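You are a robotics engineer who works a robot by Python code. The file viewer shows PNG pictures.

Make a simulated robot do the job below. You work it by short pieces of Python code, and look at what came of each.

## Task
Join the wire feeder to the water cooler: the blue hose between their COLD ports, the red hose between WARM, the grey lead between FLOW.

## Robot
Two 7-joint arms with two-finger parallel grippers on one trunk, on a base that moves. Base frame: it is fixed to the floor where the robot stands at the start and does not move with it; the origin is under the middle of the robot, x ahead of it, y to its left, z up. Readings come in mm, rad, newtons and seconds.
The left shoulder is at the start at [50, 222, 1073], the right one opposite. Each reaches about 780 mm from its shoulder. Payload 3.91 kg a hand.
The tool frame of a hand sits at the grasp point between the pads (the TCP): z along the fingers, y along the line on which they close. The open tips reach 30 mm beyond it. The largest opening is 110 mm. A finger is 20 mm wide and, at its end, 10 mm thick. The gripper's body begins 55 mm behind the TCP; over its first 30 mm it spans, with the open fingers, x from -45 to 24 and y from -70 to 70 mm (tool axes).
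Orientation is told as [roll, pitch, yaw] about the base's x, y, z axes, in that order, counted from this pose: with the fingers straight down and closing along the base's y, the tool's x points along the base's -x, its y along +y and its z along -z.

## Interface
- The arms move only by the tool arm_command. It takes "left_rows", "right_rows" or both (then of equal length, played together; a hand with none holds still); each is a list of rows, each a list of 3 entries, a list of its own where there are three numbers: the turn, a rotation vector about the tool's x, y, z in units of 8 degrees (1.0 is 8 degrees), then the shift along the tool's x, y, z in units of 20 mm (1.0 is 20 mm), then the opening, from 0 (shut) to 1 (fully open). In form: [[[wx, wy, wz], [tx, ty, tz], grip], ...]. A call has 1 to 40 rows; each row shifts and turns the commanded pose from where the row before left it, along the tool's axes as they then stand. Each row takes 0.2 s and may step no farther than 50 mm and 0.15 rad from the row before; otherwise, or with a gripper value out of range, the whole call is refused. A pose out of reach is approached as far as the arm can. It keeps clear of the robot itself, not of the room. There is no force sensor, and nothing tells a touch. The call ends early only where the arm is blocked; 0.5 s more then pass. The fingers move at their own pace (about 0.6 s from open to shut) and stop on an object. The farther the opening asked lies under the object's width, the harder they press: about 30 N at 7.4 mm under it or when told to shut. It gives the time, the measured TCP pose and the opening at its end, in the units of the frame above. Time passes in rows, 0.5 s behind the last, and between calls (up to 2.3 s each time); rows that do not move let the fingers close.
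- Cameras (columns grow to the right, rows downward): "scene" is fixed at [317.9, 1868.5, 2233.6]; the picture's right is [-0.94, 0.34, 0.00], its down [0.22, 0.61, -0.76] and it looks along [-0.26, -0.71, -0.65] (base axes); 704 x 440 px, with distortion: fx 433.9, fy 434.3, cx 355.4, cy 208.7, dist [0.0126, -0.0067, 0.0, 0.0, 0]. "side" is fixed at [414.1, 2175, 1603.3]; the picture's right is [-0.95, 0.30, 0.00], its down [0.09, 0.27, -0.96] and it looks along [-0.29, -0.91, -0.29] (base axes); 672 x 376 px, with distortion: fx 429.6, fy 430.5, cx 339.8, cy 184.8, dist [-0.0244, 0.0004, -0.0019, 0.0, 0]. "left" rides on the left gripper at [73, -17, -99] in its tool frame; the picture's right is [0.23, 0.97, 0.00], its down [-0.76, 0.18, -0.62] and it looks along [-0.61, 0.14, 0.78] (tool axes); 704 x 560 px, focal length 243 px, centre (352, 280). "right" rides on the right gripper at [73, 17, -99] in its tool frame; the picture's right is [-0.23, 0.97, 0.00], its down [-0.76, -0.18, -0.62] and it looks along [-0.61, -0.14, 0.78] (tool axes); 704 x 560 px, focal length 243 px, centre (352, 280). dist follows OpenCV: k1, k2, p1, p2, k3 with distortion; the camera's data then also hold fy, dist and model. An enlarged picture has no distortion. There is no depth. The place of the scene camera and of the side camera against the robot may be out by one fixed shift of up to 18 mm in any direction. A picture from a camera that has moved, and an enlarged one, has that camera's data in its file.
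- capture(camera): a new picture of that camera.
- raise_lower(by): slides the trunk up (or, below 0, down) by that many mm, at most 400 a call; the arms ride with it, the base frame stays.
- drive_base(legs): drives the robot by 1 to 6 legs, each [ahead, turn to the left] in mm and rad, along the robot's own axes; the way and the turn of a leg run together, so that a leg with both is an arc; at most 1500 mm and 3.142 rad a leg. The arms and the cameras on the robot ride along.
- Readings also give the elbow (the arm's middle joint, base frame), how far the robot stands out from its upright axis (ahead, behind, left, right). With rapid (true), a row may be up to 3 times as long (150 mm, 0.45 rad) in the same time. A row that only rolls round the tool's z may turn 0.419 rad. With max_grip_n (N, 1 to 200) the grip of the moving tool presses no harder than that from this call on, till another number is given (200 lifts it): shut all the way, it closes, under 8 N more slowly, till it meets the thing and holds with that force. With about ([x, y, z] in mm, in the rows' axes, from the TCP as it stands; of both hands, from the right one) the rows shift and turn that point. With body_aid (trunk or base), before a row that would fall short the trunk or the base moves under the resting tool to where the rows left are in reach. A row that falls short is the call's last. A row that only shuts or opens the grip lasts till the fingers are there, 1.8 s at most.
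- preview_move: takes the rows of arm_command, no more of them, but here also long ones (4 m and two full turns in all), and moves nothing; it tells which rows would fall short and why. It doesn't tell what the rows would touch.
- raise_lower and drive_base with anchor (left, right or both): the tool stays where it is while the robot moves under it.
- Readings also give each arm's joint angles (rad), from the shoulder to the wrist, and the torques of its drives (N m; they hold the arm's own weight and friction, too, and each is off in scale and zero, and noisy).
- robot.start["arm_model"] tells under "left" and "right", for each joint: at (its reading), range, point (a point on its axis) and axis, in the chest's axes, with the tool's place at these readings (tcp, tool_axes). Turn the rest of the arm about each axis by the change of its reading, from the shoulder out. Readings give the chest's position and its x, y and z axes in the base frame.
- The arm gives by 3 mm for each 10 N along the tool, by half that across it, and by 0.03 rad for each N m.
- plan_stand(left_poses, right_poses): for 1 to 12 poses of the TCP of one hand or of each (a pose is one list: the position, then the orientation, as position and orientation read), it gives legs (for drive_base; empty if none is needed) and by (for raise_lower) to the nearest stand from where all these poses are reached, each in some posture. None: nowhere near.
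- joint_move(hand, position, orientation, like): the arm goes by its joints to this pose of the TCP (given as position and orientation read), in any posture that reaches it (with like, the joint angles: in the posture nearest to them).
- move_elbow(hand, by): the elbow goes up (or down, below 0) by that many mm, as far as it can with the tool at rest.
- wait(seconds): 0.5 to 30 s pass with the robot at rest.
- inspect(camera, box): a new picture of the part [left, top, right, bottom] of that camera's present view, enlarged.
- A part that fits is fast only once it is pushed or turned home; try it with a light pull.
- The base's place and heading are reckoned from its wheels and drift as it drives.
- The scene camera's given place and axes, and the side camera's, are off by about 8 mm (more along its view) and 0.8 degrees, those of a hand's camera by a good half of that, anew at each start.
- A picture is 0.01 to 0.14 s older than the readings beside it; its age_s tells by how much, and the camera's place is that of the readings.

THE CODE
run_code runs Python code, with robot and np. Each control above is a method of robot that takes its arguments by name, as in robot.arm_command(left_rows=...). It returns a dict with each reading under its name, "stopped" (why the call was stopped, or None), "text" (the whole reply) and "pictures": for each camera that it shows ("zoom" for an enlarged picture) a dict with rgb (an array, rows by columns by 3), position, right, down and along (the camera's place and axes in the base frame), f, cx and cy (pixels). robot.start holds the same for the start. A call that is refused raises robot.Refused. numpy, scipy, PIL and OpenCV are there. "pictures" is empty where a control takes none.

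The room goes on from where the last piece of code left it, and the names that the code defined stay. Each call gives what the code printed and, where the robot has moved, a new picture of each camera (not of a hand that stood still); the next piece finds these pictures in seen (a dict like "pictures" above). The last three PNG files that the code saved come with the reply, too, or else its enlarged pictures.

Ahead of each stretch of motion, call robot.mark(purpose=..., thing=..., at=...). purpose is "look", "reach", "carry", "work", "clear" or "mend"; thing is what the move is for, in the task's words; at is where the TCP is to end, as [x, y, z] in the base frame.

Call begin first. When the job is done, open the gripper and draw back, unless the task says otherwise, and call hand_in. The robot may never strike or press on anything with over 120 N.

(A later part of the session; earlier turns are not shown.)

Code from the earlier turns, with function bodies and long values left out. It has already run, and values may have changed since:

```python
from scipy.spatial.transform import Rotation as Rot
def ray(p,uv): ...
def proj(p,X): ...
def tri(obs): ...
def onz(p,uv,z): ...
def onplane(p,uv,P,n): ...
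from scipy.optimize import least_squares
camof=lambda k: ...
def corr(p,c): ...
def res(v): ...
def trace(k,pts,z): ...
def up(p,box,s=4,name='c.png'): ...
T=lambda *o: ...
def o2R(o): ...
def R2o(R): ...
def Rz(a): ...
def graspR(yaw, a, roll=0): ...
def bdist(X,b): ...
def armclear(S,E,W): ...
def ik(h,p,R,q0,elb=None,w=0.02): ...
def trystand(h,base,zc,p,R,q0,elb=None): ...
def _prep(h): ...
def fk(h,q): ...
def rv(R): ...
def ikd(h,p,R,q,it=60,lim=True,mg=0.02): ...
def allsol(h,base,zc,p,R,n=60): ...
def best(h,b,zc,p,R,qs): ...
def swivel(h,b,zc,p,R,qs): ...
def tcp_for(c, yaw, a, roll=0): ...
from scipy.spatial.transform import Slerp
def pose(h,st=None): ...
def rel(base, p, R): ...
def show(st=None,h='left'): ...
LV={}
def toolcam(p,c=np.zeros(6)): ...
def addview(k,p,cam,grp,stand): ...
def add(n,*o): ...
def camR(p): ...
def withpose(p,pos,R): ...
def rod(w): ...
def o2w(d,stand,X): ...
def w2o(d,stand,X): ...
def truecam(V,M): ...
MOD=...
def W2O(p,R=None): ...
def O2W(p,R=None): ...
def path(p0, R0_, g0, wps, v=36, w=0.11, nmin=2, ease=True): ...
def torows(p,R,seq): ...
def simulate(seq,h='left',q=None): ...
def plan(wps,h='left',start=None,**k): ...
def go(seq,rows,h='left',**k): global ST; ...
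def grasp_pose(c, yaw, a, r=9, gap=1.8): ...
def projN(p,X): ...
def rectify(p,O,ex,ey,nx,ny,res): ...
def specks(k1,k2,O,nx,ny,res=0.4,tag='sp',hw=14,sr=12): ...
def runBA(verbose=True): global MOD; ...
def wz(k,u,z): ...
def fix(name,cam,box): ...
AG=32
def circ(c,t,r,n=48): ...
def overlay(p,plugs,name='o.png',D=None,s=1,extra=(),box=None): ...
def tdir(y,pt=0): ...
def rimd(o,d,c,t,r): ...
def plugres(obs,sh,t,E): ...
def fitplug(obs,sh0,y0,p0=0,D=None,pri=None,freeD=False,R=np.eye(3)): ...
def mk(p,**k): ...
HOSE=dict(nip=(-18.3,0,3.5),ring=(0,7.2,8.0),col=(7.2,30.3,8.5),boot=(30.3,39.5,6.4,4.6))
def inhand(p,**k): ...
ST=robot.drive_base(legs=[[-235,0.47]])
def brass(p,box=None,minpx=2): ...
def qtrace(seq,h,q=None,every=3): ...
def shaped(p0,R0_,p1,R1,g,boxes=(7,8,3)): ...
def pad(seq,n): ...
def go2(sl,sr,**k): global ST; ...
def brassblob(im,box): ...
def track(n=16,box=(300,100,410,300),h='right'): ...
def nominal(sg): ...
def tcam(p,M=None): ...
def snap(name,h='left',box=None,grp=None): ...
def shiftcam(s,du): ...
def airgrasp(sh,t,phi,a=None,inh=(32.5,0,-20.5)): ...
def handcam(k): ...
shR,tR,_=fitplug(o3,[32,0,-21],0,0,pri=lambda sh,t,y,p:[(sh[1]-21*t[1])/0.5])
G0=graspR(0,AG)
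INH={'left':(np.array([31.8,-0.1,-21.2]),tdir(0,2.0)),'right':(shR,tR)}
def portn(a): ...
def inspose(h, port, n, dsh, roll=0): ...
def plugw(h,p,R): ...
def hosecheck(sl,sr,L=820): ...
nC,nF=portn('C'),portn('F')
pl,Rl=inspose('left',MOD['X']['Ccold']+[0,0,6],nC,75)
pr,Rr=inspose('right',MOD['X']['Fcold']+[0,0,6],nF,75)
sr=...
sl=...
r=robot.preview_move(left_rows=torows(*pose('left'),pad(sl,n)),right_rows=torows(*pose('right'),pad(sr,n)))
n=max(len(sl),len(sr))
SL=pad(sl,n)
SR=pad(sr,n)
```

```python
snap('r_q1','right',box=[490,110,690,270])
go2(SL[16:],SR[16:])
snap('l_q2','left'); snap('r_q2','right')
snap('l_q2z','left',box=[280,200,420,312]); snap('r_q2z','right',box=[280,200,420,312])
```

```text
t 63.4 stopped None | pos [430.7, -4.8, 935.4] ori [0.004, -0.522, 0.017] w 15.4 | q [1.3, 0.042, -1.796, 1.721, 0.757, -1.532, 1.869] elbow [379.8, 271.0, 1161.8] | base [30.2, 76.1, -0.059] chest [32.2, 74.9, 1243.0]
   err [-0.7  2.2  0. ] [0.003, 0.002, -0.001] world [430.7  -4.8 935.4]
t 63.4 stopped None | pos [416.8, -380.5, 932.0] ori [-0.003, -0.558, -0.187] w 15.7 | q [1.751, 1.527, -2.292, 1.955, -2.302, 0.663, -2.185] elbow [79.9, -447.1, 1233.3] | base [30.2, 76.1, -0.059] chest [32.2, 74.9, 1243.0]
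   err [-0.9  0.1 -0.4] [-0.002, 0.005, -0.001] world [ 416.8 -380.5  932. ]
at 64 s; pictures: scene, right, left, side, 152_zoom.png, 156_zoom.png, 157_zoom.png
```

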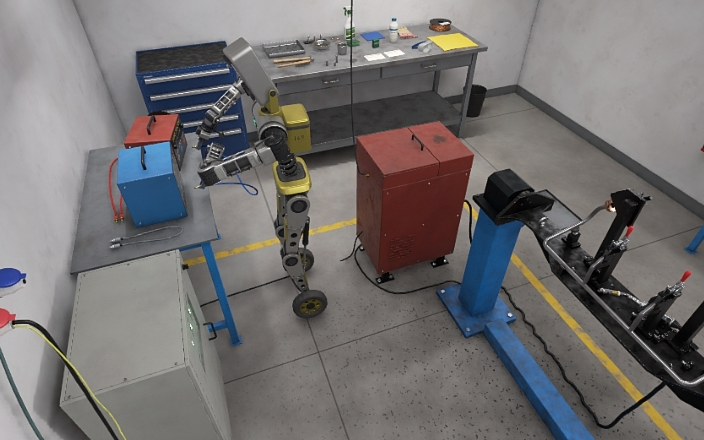

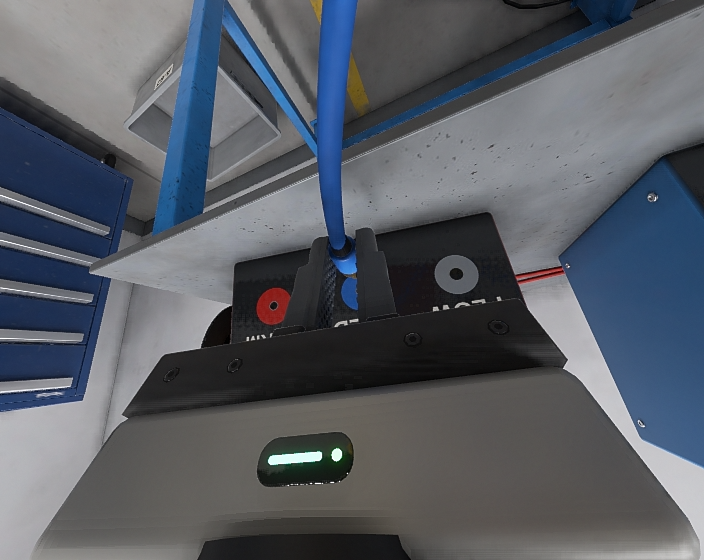

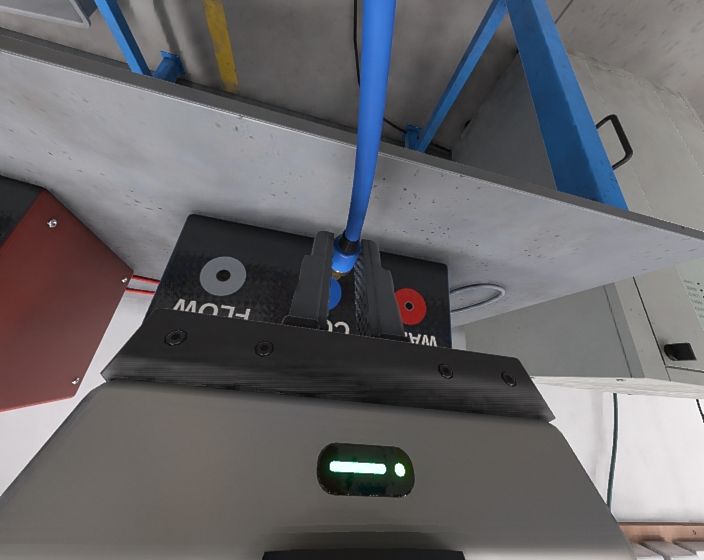

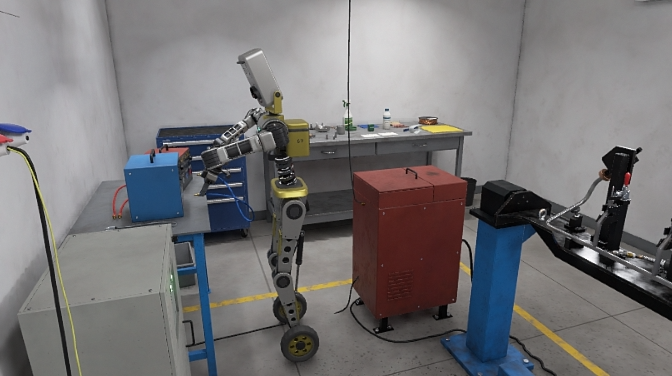

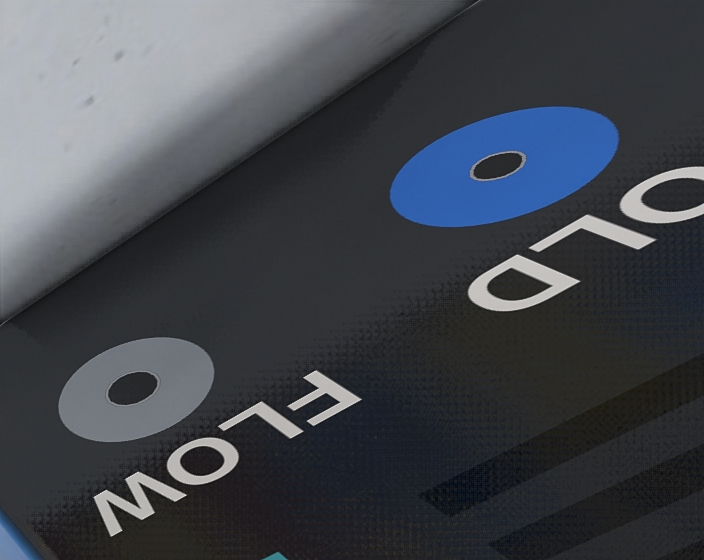

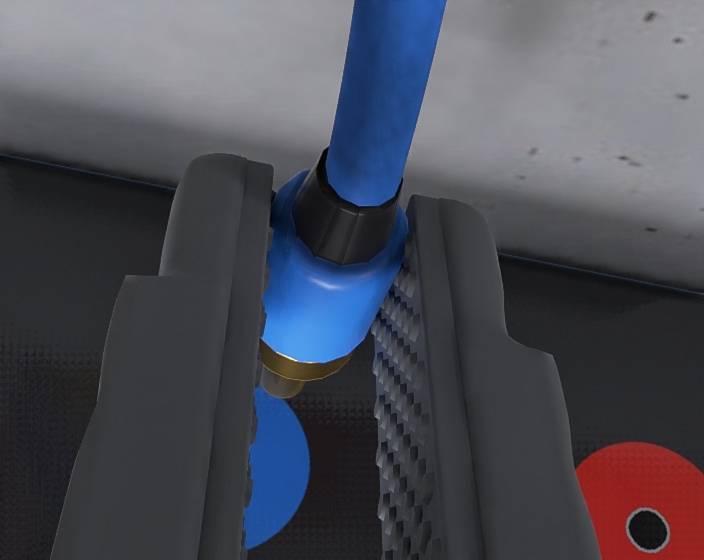

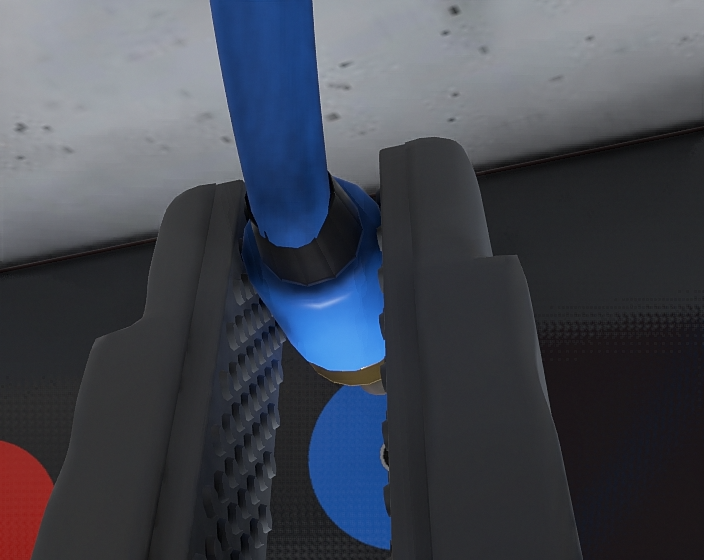

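```python
from scipy.ndimage import map_coordinates
PORTS={'C':{'flow':-90,'cold':0,'warm':90},'F':{'flow':90,'cold':0,'warm':-90}}
def isring(c,kind):
    r,g,b=c[...,0],c[...,1],c[...,2]
    if kind=='cold': return (b>r+45)&(b>g+25)&(b>90)
    if kind=='warm': return (r>g+55)&(r>b+50)
    return (np.abs(r-b)<28)&(g>78)&(b>=r)&(g<190)
def ringpts(p,c,yaw,kind,R=21.0,sw=6):
    n=tdir(yaw); ey=np.cross([0,0,1],n); ez=np.array([0,0,1.]); im=p['rgb'].astype(np.float32); out=[]
    rr=np.arange(R-sw-2,R+sw+2,0.05)
    for th in np.radians(np.arange(0,360,5)):
        X=c+rr[:,None]*(np.cos(th)*ey+np.sin(th)*ez); uv,z=projN(p,X)
        if z.min()<=0 or uv.min()<2 or uv[:,0].max()>im.shape[1]-3 or uv[:,1].max()>im.shape[0]-3: continue
        col=np.stack([map_coordinates(im[...,k],[uv[:,1],uv[:,0]],order=1) for k in range(3)],-1)
        m=isring(col,kind)
        if not m[:12].all() or m[-12:].any(): continue
        i=np.argmin(m)
        if i<24 or i>len(rr)-26 or m[i+10:].any(): continue
        ci=col[i-24:i-14].mean(0); co=col[i+14:i+24].mean(0)
        if co.max()>75: continue
        a=(col[i-14:i+14]-co)@(ci-co)/((ci-co)@(ci-co)); j=i-14+np.clip(a,0,1).sum()-0.5
        out.append([np.interp(j,np.arange(len(rr)),uv[:,k]) for k in (0,1)])
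    return np.array(out).reshape(-1,2)
def fitpanel(camsl,a,c0,yaw0,R0=21.0,freeR=True,yawsig=1.0,name='a.png'):
    v=np.r_[c0,yaw0,R0]
    for it,sw in enumerate((9,5,2.5)):
        n=tdir(v[3]); ey=np.cross([0,0,1],n); data=[]
        for p in camsl:
            for kind,off in PORTS[a].items():
                uv=ringpts(p,v[:3]+off*ey,v[3],kind,v[4],sw)
                if len(uv)>=5:
                    D_=np.array([ray(p,u)[1] for u in uv]); data.append((p,kind,off,uv,D_))
        def res(w):
            n=tdir(w[3]); ey=np.cross([0,0,1],n); r=[]
            for p,kind,off,uv,D_ in data:
                c=w[:3]+off*ey; o=np.array(p['position']); X=o+D_*(((c-o)@n)/(D_@n))[:,None]; r+=list((np.linalg.norm(X-c,axis=1)-w[4])/0.15)
            return np.r_[r,(w[3]-yaw0)/yawsig*3,(w[4]-R0)/(1 if freeR else 0.01)]
        s=least_squares(res,v,loss='cauchy'); v=s.x
    print(a,'cold',v[:3].round(2).tolist(),'yaw',round(v[3],2),'R',round(v[4],2),'n',[(d[1],len(d[3])) for d in data],'med',round(float(np.median(np.abs(s.fun)))*0.15,2))
    return v
snap('l_q2a','left',box=[165,230,285,326]); snap('l_q2b','left',box=[360,255,480,351])
snap('r_q2a','right',box=[220,260,340,356]); snap('r_q2b','right',box=[400,225,520,321])
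yC=np.degrees(np.arctan2(nC[1],nC[0])); yF=np.degrees(np.arctan2(nF[1],nF[0]))
for k in ('l_q2a','l_q2b','l_q2z','r_q2a','r_q2b','r_q2z'): print(k,[proj(handcam(k),MOD['X'][('C' if k[0]=='l' else 'F')+x]) for x in ('flow','cold','warm')])
vC=fitpanel([handcam(k) for k in ('l_q2a','l_q2b','l_q2z')],'C',MOD['X']['Ccold'],yC)
vF=fitpanel([handcam(k) for k in ('r_q2a','r_q2b','r_q2z')],'F',MOD['X']['Fcold'],yF)
vC2=fitpanel([handcam('r_q1')],'C',vC[:3],yC)
print(MOD['X']['Ccold'],MOD['X']['Fcold'],yC,yF)
```

```text
l_q2a [array([368. , 259.4]), array([938.9, 352.9]), array([1444.4,  435.8])]
l_q2b [array([-769.5,  113.5]), array([-198.6,  207. ]), array([306.9, 289.9])]
l_q2z [array([-259.3,  372.3]), array([230. , 452.5]), array([663.4, 523.5])]
r_q2a [array([1401. ,   77.5]), array([847.6, 173.2]), array([346.4, 260. ])]
r_q2b [array([351. , 281.6]), array([-202.4,  377.3]), array([-703.6,  464.1])]
r_q2z [array([901.2, 366.4]), array([426.8, 448.4]), array([ -2.8, 522.9])]
C cold [537.81, -8.41, 908.85] yaw 0.88 R 19.1 n [('flow', 72), ('warm', 50), ('cold', 19), ('warm', 17)] med 0.03
F cold [520.22, -405.73, 908.23] yaw -11.1 R 19.06 n [('warm', 54), ('flow', 72), ('cold', 22), ('warm', 12)] med 0.04
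C cold [535.94, -8.57, 909.3] yaw 0.99 R 19.09 n [('flow', 72), ('cold', 72)] med 0.02
[537.4  -5.  907.1] [ 523.3 -401.8  907.3] 1.13820336645149 -11.201802840322832
at 67 s; pictures: 160_zoom.png, 161_zoom.png, 162_zoom.png
```

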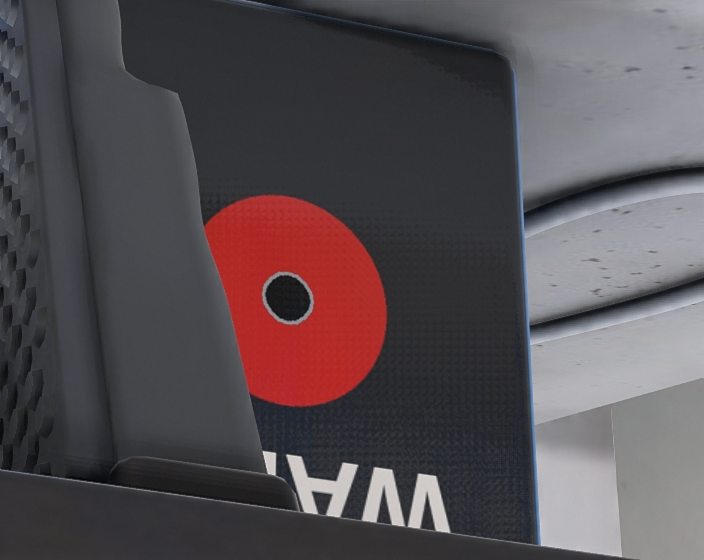

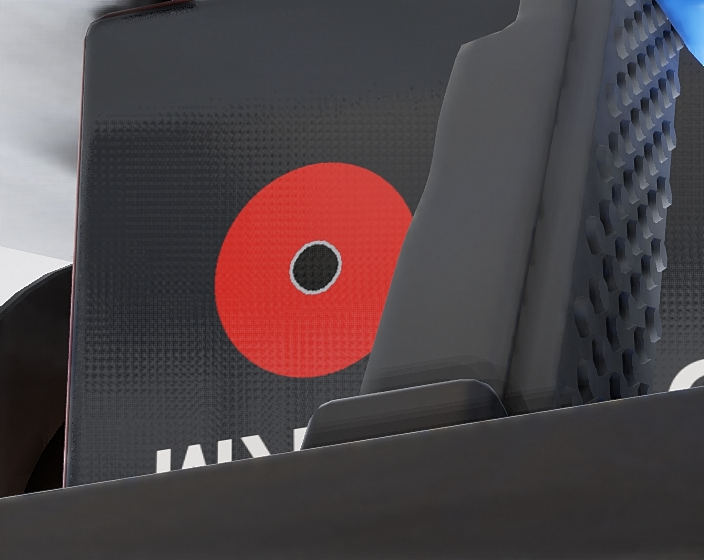

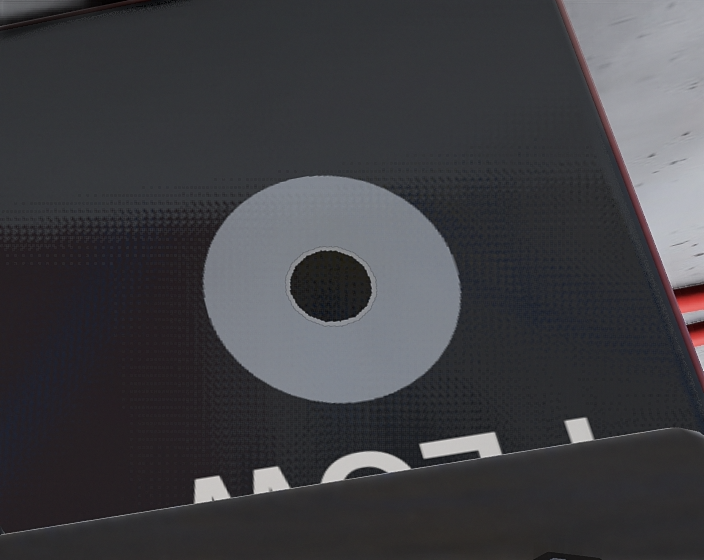

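```python
tcg,o,Rg=inhand(LV['l_q2z'],s_col=[(392,285),(375,318)],f_col=[(310,362),(280,354),(340,356)],f_ring=[(305,381),(275,372),(335,372)],f_nip=[(283,398),(265,390),(300,390)],r_boot=[(360,206),(325,185),(393,197),(327,152)],f_boot=[(340,265),(296,232),(380,252)])
shL,tL,_=fitplug(o,[32,0,-21],0,0,pri=lambda sh,t,y,p:[(sh[1]-21*t[1])/0.5])
overlay(tcg,[(shL,tL)],'a.png',None,3,box=(220,130,440,420))
tcg,o,Rg=inhand(LV['r_q2z'],s_col=[(262,300),(284,332)],f_col=[(345,371),(315,363),(372,366)],f_ring=[(352,385),(325,378),(375,381)],f_nip=[(376,394),(364,389)],r_boot=[(292,248),(258,232),(323,228),(334,195)],f_boot=[(310,287),(270,268),(352,262),(361,230)])
shR2,tR2,_=fitplug(o,[32,0,-21],0,0,pri=lambda sh,t,y,p:[(sh[1]-21*t[1])/0.5])
overlay(tcg,[(shR2,tR2)],'b.png',None,3,box=(220,140,440,420))
s2=fix('sd_y','side',[160,150,272,213])
```

```text
shoulder [ 33.7   0.  -21.9] tip [ 52.    0.1 -20.8] yaw,pitch [0.2 3.4] res [ 0.   0.   0.   0.2 -0.1  0.2  0.   0.1 -0.1 -0.1 -0.1 -0.2 -0.  -0.1 -0.3  0.2 -0.  -0.3] 
shoulder [ 36.9  -1.3 -20.9] tip [ 55.2  -1.4 -21.4] yaw,pitch [-0.5 -1.4] res [ 0.1  0.1 -0.1 -0.2  0.1  0.   0.1  0.   0.1 -0.   0.6  0.2  0.2  0.2 -0.4 -0.7 -0.4 -0.3]
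at 69 s; pictures: a.png, b.png
```

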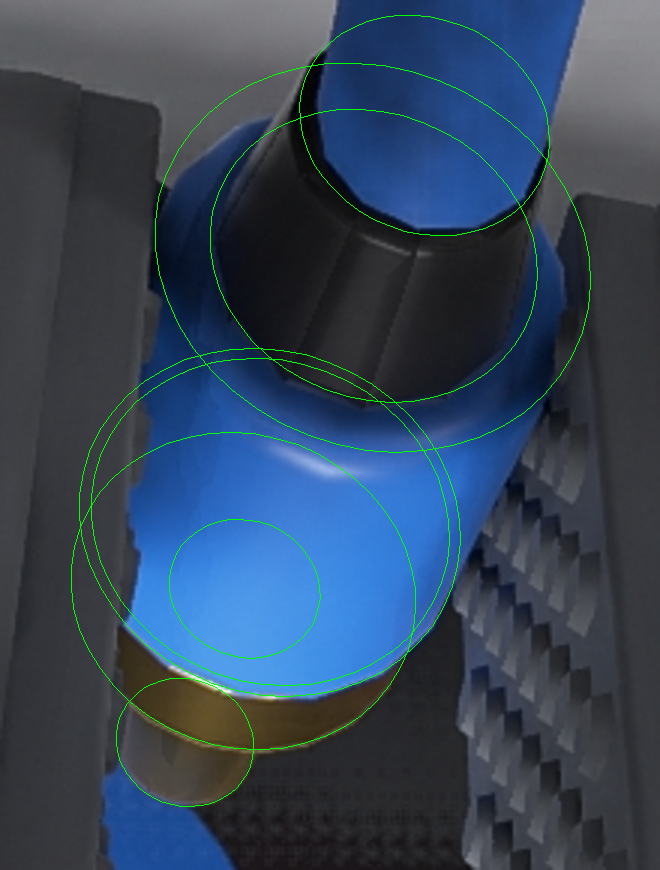

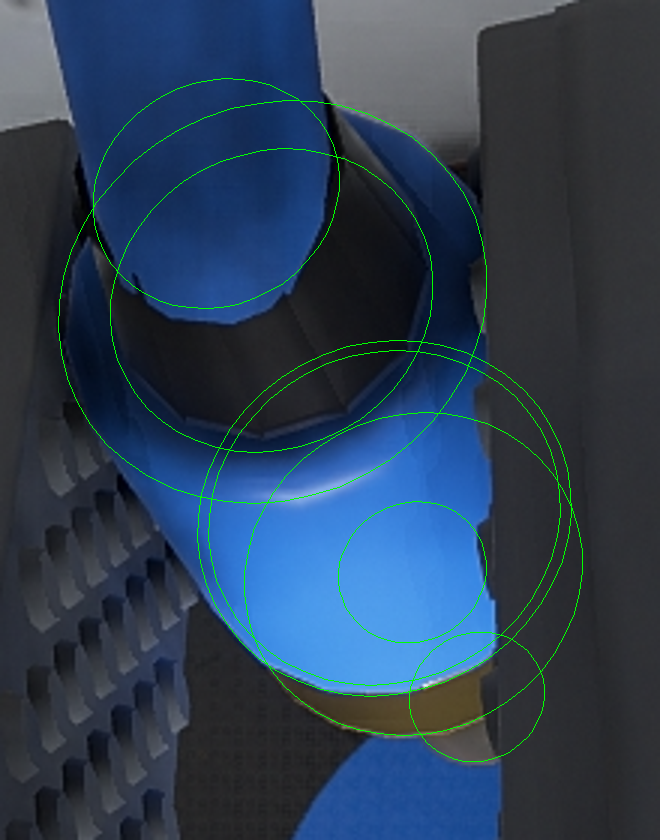

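```python
INH={'left':(np.array([32.5,0,-21.5]),tdir(0.1,3.0)),'right':(np.array([32.9,-0.5,-19.3]),tdir(-0.5,-0.2))}
nC=tdir(vC[3]); nF=tdir(vF[3])
pl,Rl=inspose('left',vC[:3],nC,24); pr,Rr=inspose('right',vF[:3],nF,24)
robot.mark(purpose='carry',thing='blue hose to the COLD ports',at=W2O(pl).tolist())
sl,_=plan([(pl,Rl,0)],h='left',v=18); sr,_=plan([(pr,Rr,0)],h='right',v=18)
go2(sl,sr)
def look(h,a,v,tag,boxes):
    ks=[]
    for i,b in enumerate(boxes): k='%s_%s%d'%(h[0],tag,i); snap(k,h,box=b); ks.append(k)
    w=fitpanel([handcam(k) for k in ks],a,v[:3],v[3],R0=19.08,freeR=False)
    s_,t_,_=plugw(h,*O2W(*pose(h))); n=tdir(w[3]); ey=np.cross([0,0,1],n)
    return w,ks,s_,t_
def report(h,w,a,kind,nip=18.3):
    s_,t_,_=plugw(h,*O2W(*pose(h))); n=tdir(w[3]); ey=np.cross([0,0,1],n); port=w[:3]+PORTS[a][kind]*ey; d=s_+nip*t_-port
    print(h,'tip - port (in, left, up)',np.round([d@n,d@ey,d[2]],2).tolist(),'shoulder gap',round(float((port-s_)@n),2),'angle',np.degrees([t_@ey,t_[2]]).round(1).tolist()); return port,n
def pov(k,h,port,n,name,D=None,box=None,s=2):
    s_,t_,_=plugw(h,*O2W(*pose(h))); DD=D or HOSE; DD={x:DD[x] for x in ('nip','ring')}
    overlay(handcam(k),[(s_,t_)],name,DD,s,extra=[circ(port,n,4.0),circ(port,n,19.08)],box=box)
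wC,kl,_,_=look('left','C',vC,'i',[[135,185,295,313],[385,215,505,311],[280,215,400,311]])
wF,kr,_,_=look('right','F',vF,'i',[[185,230,305,326],[410,180,570,308],[290,215,410,311]])
portC,nC=report('left',wC,'C','cold'); portF,nF=report('right',wF,'F','cold')
pov(kl[-1],'left',portC,nC,'a.png',box=(170,130,470,530)); pov(kr[-1],'right',portF,nF,'b.png',box=(200,130,500,530))
```

```text
t 70.6 stopped None | pos [481.6, -8.5, 931.5] ori [0.001, -0.511, 0.016] w 15.4 | q [1.304, 0.042, -1.758, 1.539, 0.787, -1.422, 1.714] elbow [378.7, 268.8, 1162.4] | base [30.2, 76.1, -0.059] chest [32.3, 74.8, 1243.0]
   err [-0.9  0.7 -0.5] [0.001, -0.005, 0.003] world [481.6  -8.5 931.5]
t 70.6 stopped None | pos [466.0, -394.4, 927.7] ori [0.008, -0.569, -0.186] w 15.6 | q [1.614, 1.382, -2.154, 1.759, -2.173, 0.59, -2.257] elbow [124.6, -441.7, 1235.4] | base [30.2, 76.1, -0.059] chest [32.3, 74.8, 1243.0]
   err [1.6 0.2 0.3] [0.005, -0.008, 0.003] world [ 466.  -394.4  927.7]
C cold [536.82, -8.42, 907.49] yaw 0.91 R 19.08 n [('flow', 72), ('warm', 49), ('cold', 11)] med 0.02
F cold [521.68, -405.86, 908.46] yaw -11.26 R 19.09 n [('warm', 67), ('flow', 72), ('cold', 17)] med 0.03
left tip - port (in, left, up) [-5.47, 0.88, 1.08] shoulder gap 23.77 angle [0.1, 0.3]
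right tip - port (in, left, up) [-5.44, 0.6, 0.41] shoulder gap 23.74 angle [0.3, 0.4]
at 72 s; pictures: scene, right, left, side, a.png, b.png
```

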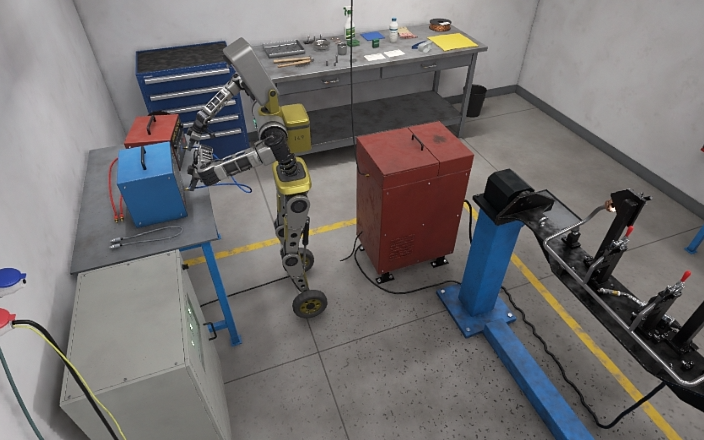

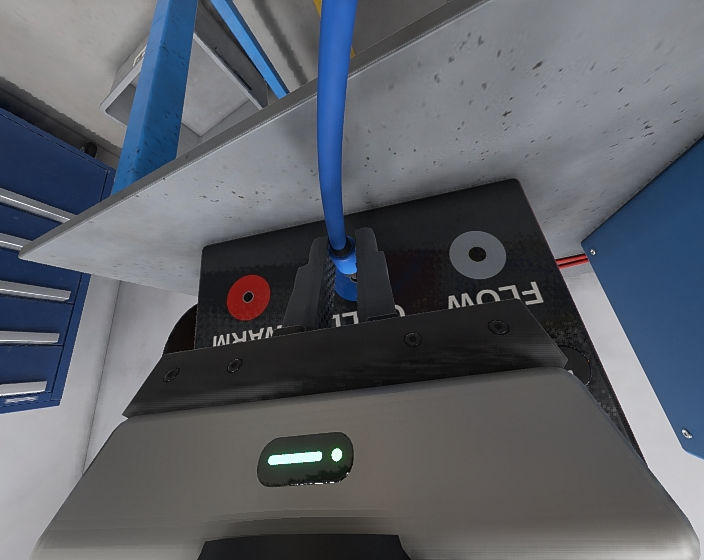

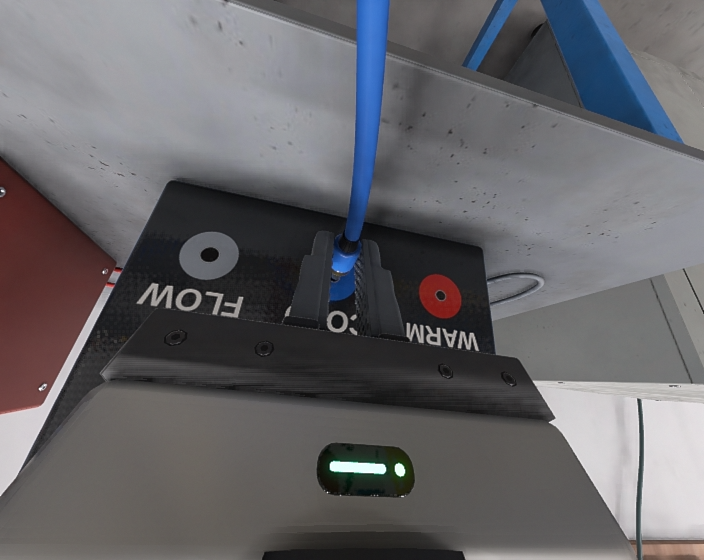

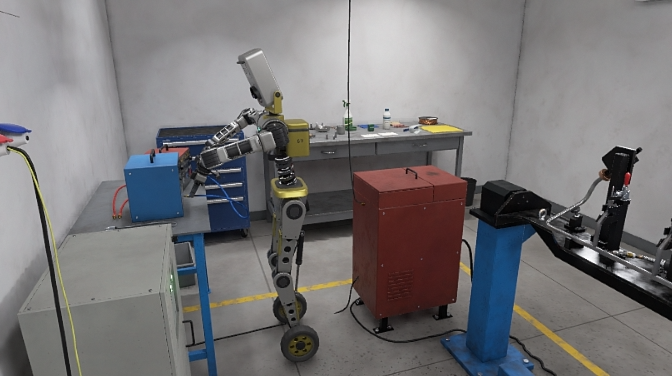

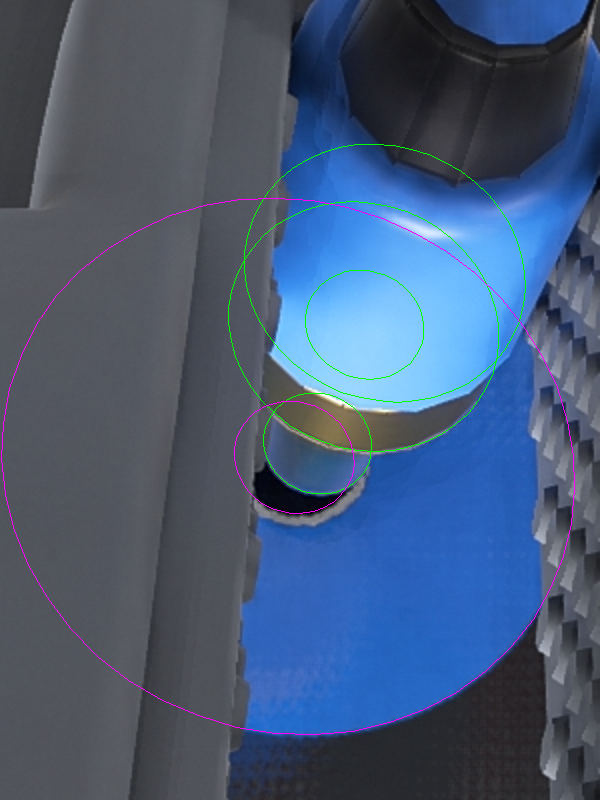

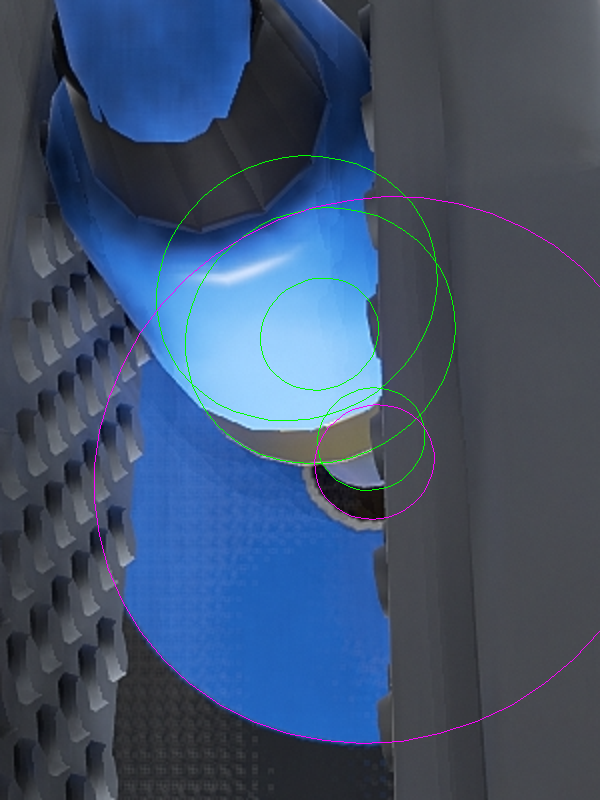

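```python
def line(h,port,n,gaps,g=0,roll=0,off=np.zeros(3)):
    return [W2O(*inspose(h,port+off,n,d,roll))+(g,) for d in gaps]
robot.mark(purpose='work',thing='blue hose plugs into the COLD ports',at=line('left',portC,nC,[0])[0][0].tolist())
gaps=[22,19.5,17,14,11]
go2(line('left',portC,nC,gaps),line('right',portF,nF,gaps))
print(ST['left_joint torques'],ST['right_joint torques'])
BL=[[125,175,285,303],[390,205,510,301],[280,215,400,311]]; BR=[[180,225,300,321],[415,170,575,298],[290,215,410,311]]
wC,kl,_,_=look('left','C',wC,'j',BL); wF,kr,_,_=look('right','F',wF,'j',BR)
portC,nC=report('left',wC,'C','cold'); portF,nF=report('right',wF,'F','cold')
pov(kl[-1],'left',portC,nC,'a.png',box=(170,130,470,530)); pov(kr[-1],'right',portF,nF,'b.png',box=(200,130,500,530))
```

```text
t 73.3 stopped None | pos [491.7, -10.2, 932.8] ori [-0.003, -0.501, 0.017] w 15.4 | q [1.302, 0.038, -1.745, 1.494, 0.805, -1.398, 1.672] elbow [380.0, 272.1, 1161.8] | base [30.1, 76.2, -0.059] chest [30.7, 75.5, 1243.8]
   err [-2.8 -1.2  2.1] [-0.003, 0.005, 0.001] world [491.7 -10.2 932.8]
t 73.3 stopped None | pos [476.9, -397.2, 927.2] ori [-0.007, -0.561, -0.186] w 15.6 | q [1.611, 1.335, -2.147, 1.709, -2.136, 0.6, -2.272] elbow [139.0, -439.3, 1235.8] | base [30.1, 76.2, -0.059] chest [30.7, 75.5, 1243.8]
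   err [-1.7 -0.1 -0.4] [-0.006, 0.002, -0.002] world [ 476.9 -397.2  927.2]
[9.61, -0.6, 4.86, -0.42, -1.15, 0.37, -0.19] [9.21, -0.65, 7.07, 0.0, -0.47, -0.85, -0.05]
C cold [536.9, -9.58, 909.17] yaw 0.98 R 19.08 n [('flow', 72), ('warm', 42), ('cold', 14)] med 0.02
F cold [521.0, -406.31, 908.43] yaw -11.12 R 19.08 n [('warm', 62), ('flow', 72), ('cold', 14)] med 0.03
left tip - port (in, left, up) [4.31, 0.05, 0.2] shoulder gap 13.99 angle [0.0, -0.3]
right tip - port (in, left, up) [6.22, -0.11, -0.46] shoulder gap 12.08 angle [-0.3, -0.1]
at 73 s; pictures: scene, right, left, side, a.png, b.png
```

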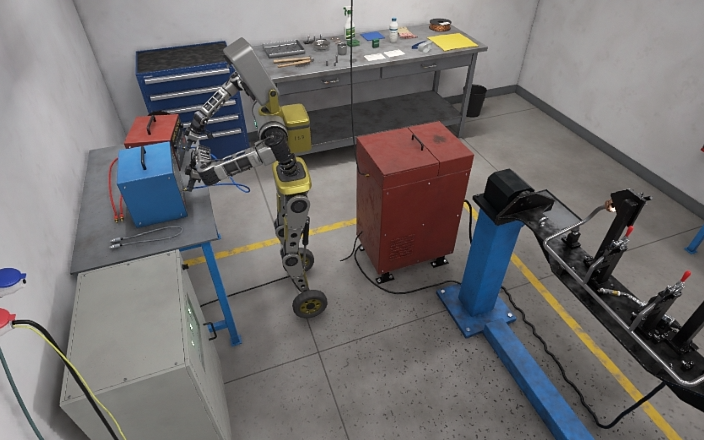

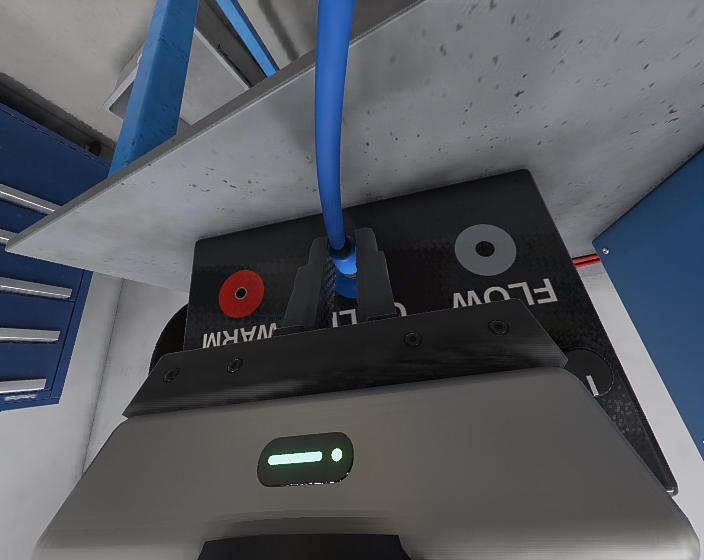

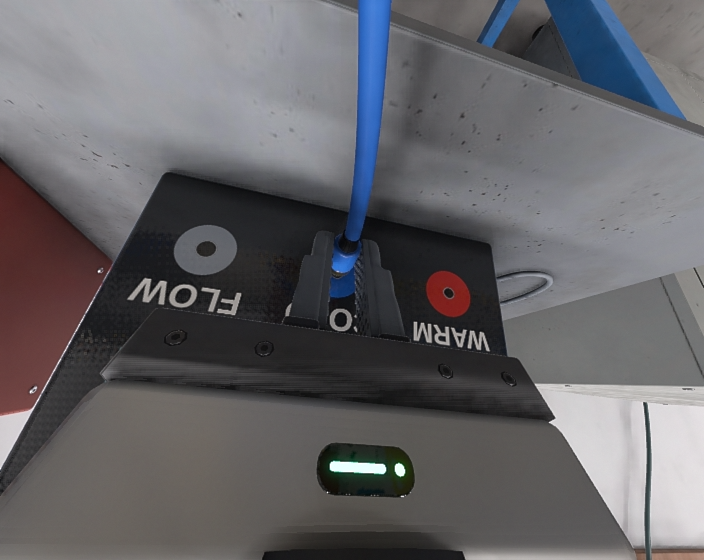

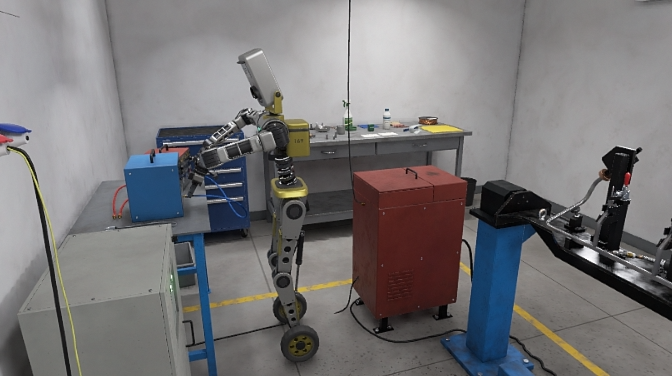

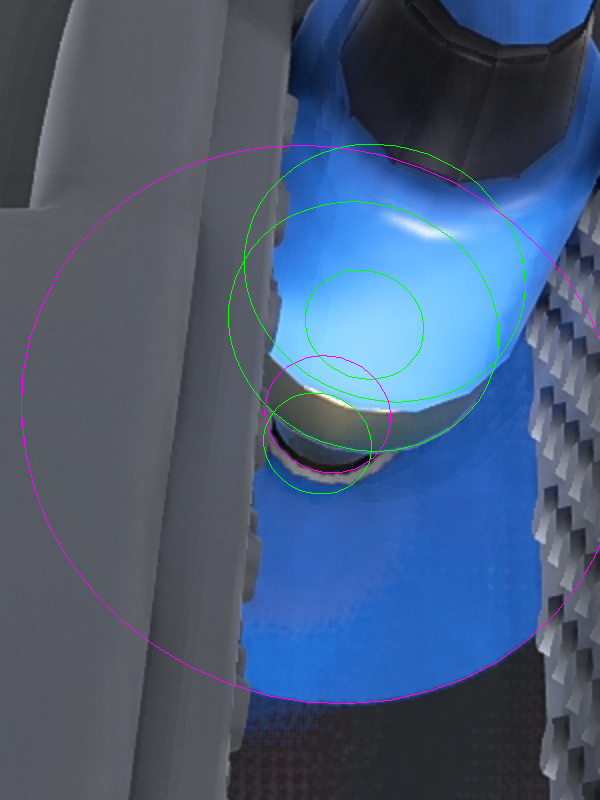

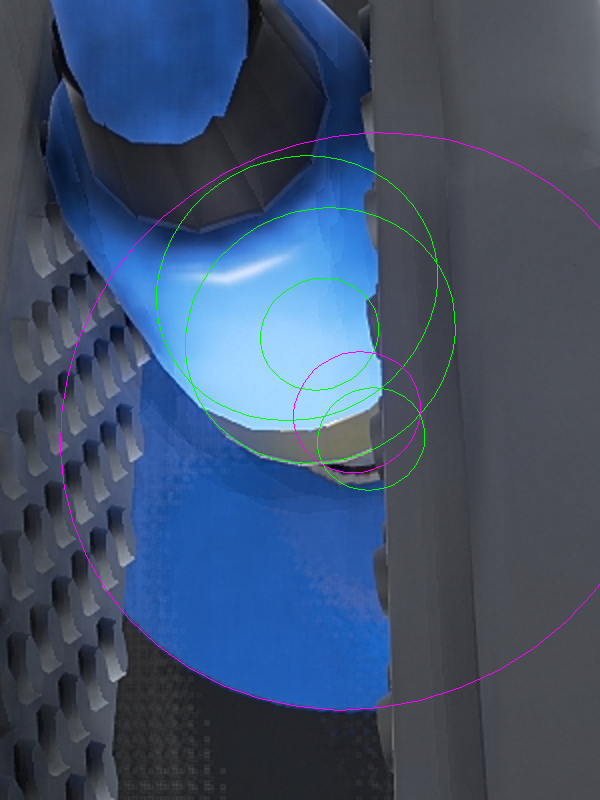

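```python
def axial(steps,hands,ns,grip=0):
    global ST
    kw={}; P0={}
    for h,n in zip(hands,ns):
        p,R=pose(h); P0[h]=p; d=R.T@W2O(np.zeros(3),np.eye(3))[1]@n
        st=steps[h] if isinstance(steps,dict) else steps
        kw[h+'_rows']=[[[0,0,0],(d*s/20).tolist(),grip] for s in st]
    ST=robot.arm_command(**kw)
    for h,n in zip(hands,ns):
        show(h=h); d=pose(h)[0]-P0[h]; print('   moved along',round(float(d@n),2),d,'torques',ST[h+'_joint torques'])
def both(tag):
    global wC,wF,portC,nC,portF,nF,kl,kr
    wC,kl,_,_=look('left','C',wC,tag,BL); wF,kr,_,_=look('right','F',wF,tag,BR)
    portC,nC=report('left',wC,'C',KIND,NIP); portF,nF=report('right',wF,'F',KIND,NIP)
    pov(kl[-1],'left',portC,nC,'a.png',DCUR,box=(170,130,470,530)); pov(kr[-1],'right',portF,nF,'b.png',DCUR,box=(200,130,500,530))
KIND='cold'; NIP=18.3; DCUR=HOSE
BL=[[115,170,275,298],[395,200,515,296],[280,215,400,311]]; BR=[[175,220,295,316],[420,165,580,293],[290,215,410,311]]
axial([3,3,3,3,3],('left','right'),(nC,nF)); both('k')
```

```text
t 74.7 stopped None | pos [502.8, -11.0, 932.7] ori [-0.002, -0.493, 0.016] w 15.4 | q [1.316, 0.03, -1.752, 1.44, 0.834, -1.363, 1.641] elbow [382.2, 266.0, 1165.6] | base [30.1, 76.2, -0.059] chest [28.4, 75.9, 1242.8]
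   moved along 11.08 [11.1 -0.8 -0.1] torques [10.76, -0.19, 5.14, -2.22, -2.29, 0.7, -0.18]
t 74.7 stopped None | pos [484.9, -399.4, 927.5] ori [-0.006, -0.55, -0.189] w 15.6 | q [1.607, 1.3, -2.143, 1.662, -2.086, 0.597, -2.304] elbow [147.5, -436.4, 1236.4] | base [30.1, 76.2, -0.059] chest [28.4, 75.9, 1242.8]
   moved along 8.27 [ 8.  -2.2  0.3] torques [12.74, -2.55, 9.8, -1.84, -1.08, -1.97, -0.07]
C cold [536.82, -10.59, 908.69] yaw 0.91 R 19.08 n [('flow', 72), ('warm', 41), ('cold', 11)] med 0.02
F cold [520.39, -406.82, 908.29] yaw -11.23 R 19.09 n [('warm', 57), ('flow', 72), ('cold', 12)] med 0.03
left tip - port (in, left, up) [15.3, 0.08, 0.19] shoulder gap 3.0 angle [0.1, -0.8]
right tip - port (in, left, up) [14.78, -0.2, -0.59] shoulder gap 3.52 angle [-0.3, -0.7]
at 75 s; pictures: scene, right, left, side, a.png, b.png
```

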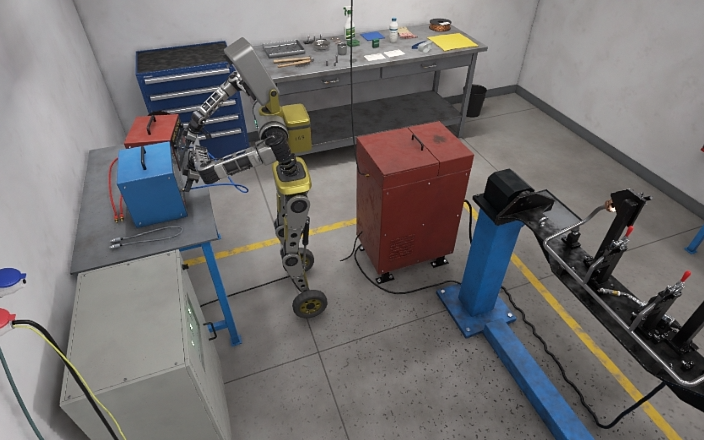

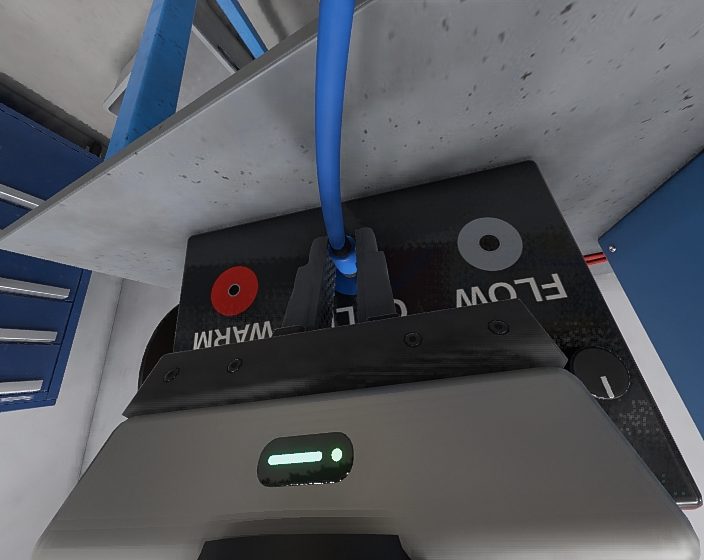

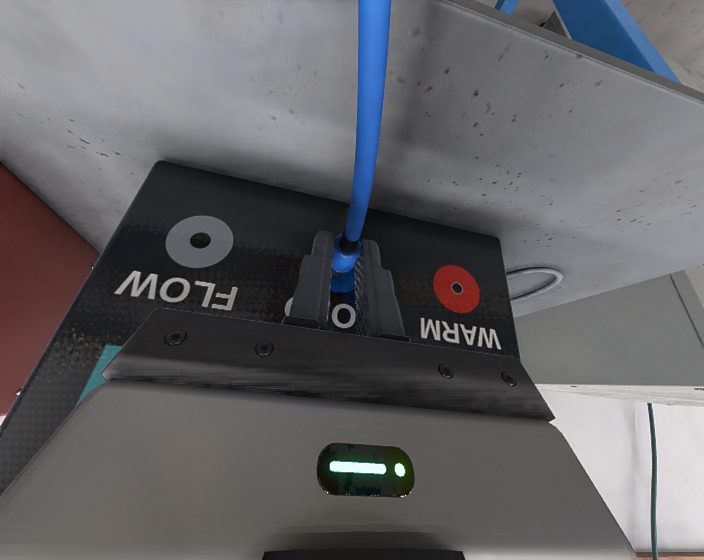

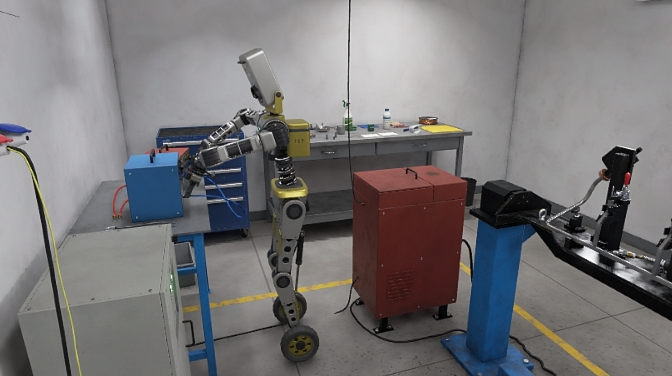

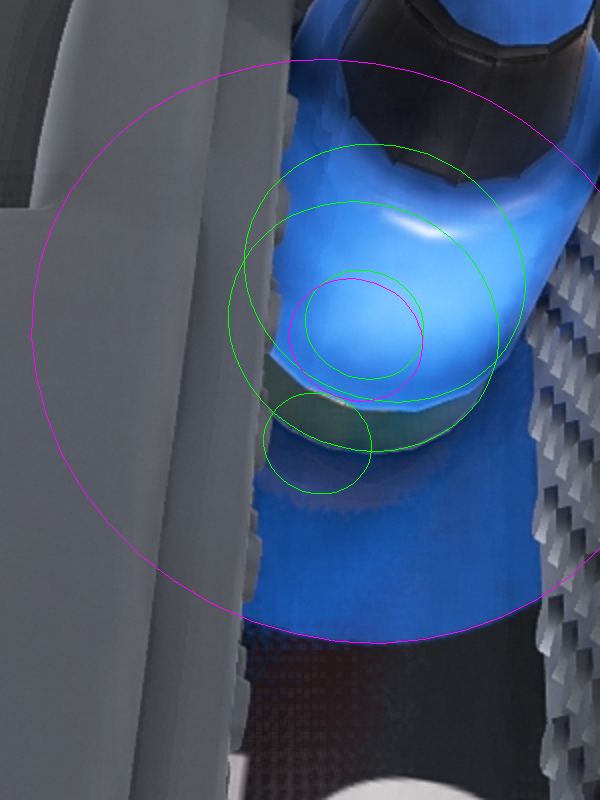

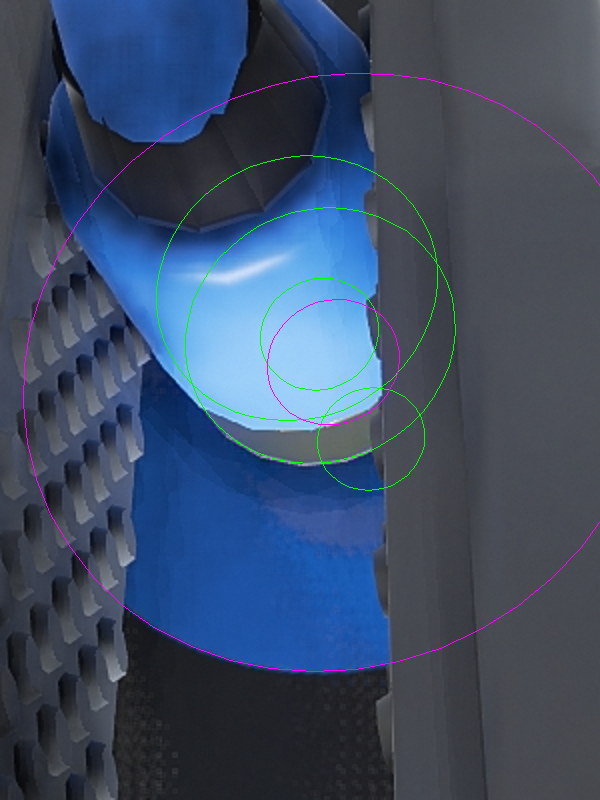

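```python
TQ=[dict(ST)]
def force(h,st,ref):
    q=np.array(st[h+'_joint angles']); P_,R_,pts,ax=fk(h,q); J=np.r_[np.cross(ax,P_-pts).T/1000,ax.T]
    d=np.array(st[h+'_joint torques'])-np.array(ref[h+'_joint torques'])
    A_=np.r_[J.T,np.c_[np.zeros((3,3)),np.eye(3)*0.5]]; x=np.linalg.lstsq(A_,np.r_[d,0,0,0],rcond=None)[0]
    return Rz(st['robot x, y, heading'][2])@x[:3]
axial([2,2,2],('left','right'),(nC,nF)); TQ.append(dict(ST)); both('m')
print([force(h,TQ[-1],TQ[-2]) for h in ('left','right')])
```

```text
t 75.6 stopped None | pos [504.4, -9.5, 932.3] ori [-0.002, -0.491, 0.011] w 15.4 | q [1.316, 0.028, -1.749, 1.428, 0.843, -1.36, 1.625] elbow [382.2, 266.0, 1165.6] | base [30.0, 76.2, -0.059] chest [27.8, 77.0, 1242.9]
   moved along 1.62 [ 1.6  1.5 -0.4] torques [12.19, 1.54, 5.62, -4.97, -3.61, 0.82, -0.22]
t 75.6 stopped None | pos [489.3, -400.3, 927.8] ori [-0.006, -0.551, -0.191] w 15.6 | q [1.604, 1.283, -2.142, 1.635, -2.059, 0.592, -2.323] elbow [153.2, -433.8, 1235.1] | base [30.0, 76.2, -0.059] chest [27.8, 77.0, 1242.9]
   moved along 4.49 [ 4.4 -0.9  0.3] torques [13.2, -2.86, 10.7, -3.3, -1.29, -2.24, -0.09]
C cold [537.65, -9.38, 908.24] yaw 0.94 R 19.09 n [('flow', 72), ('warm', 42), ('cold', 13)] med 0.04
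F cold [520.68, -407.07, 908.67] yaw -11.24 R 19.08 n [('warm', 59), ('flow', 72), ('cold', 10)] med 0.04
left tip - port (in, left, up) [16.02, 0.1, 0.14] shoulder gap 2.27 angle [-0.3, -0.9]
right tip - port (in, left, up) [18.96, -0.13, -0.62] shoulder gap -0.66 angle [-0.4, -0.6]
[array([ 9.5, -3.2, -3.1]), array([ 5.9, -2.6, -2.7])]
at 76 s; pictures: scene, right, side, a.png, b.png
```

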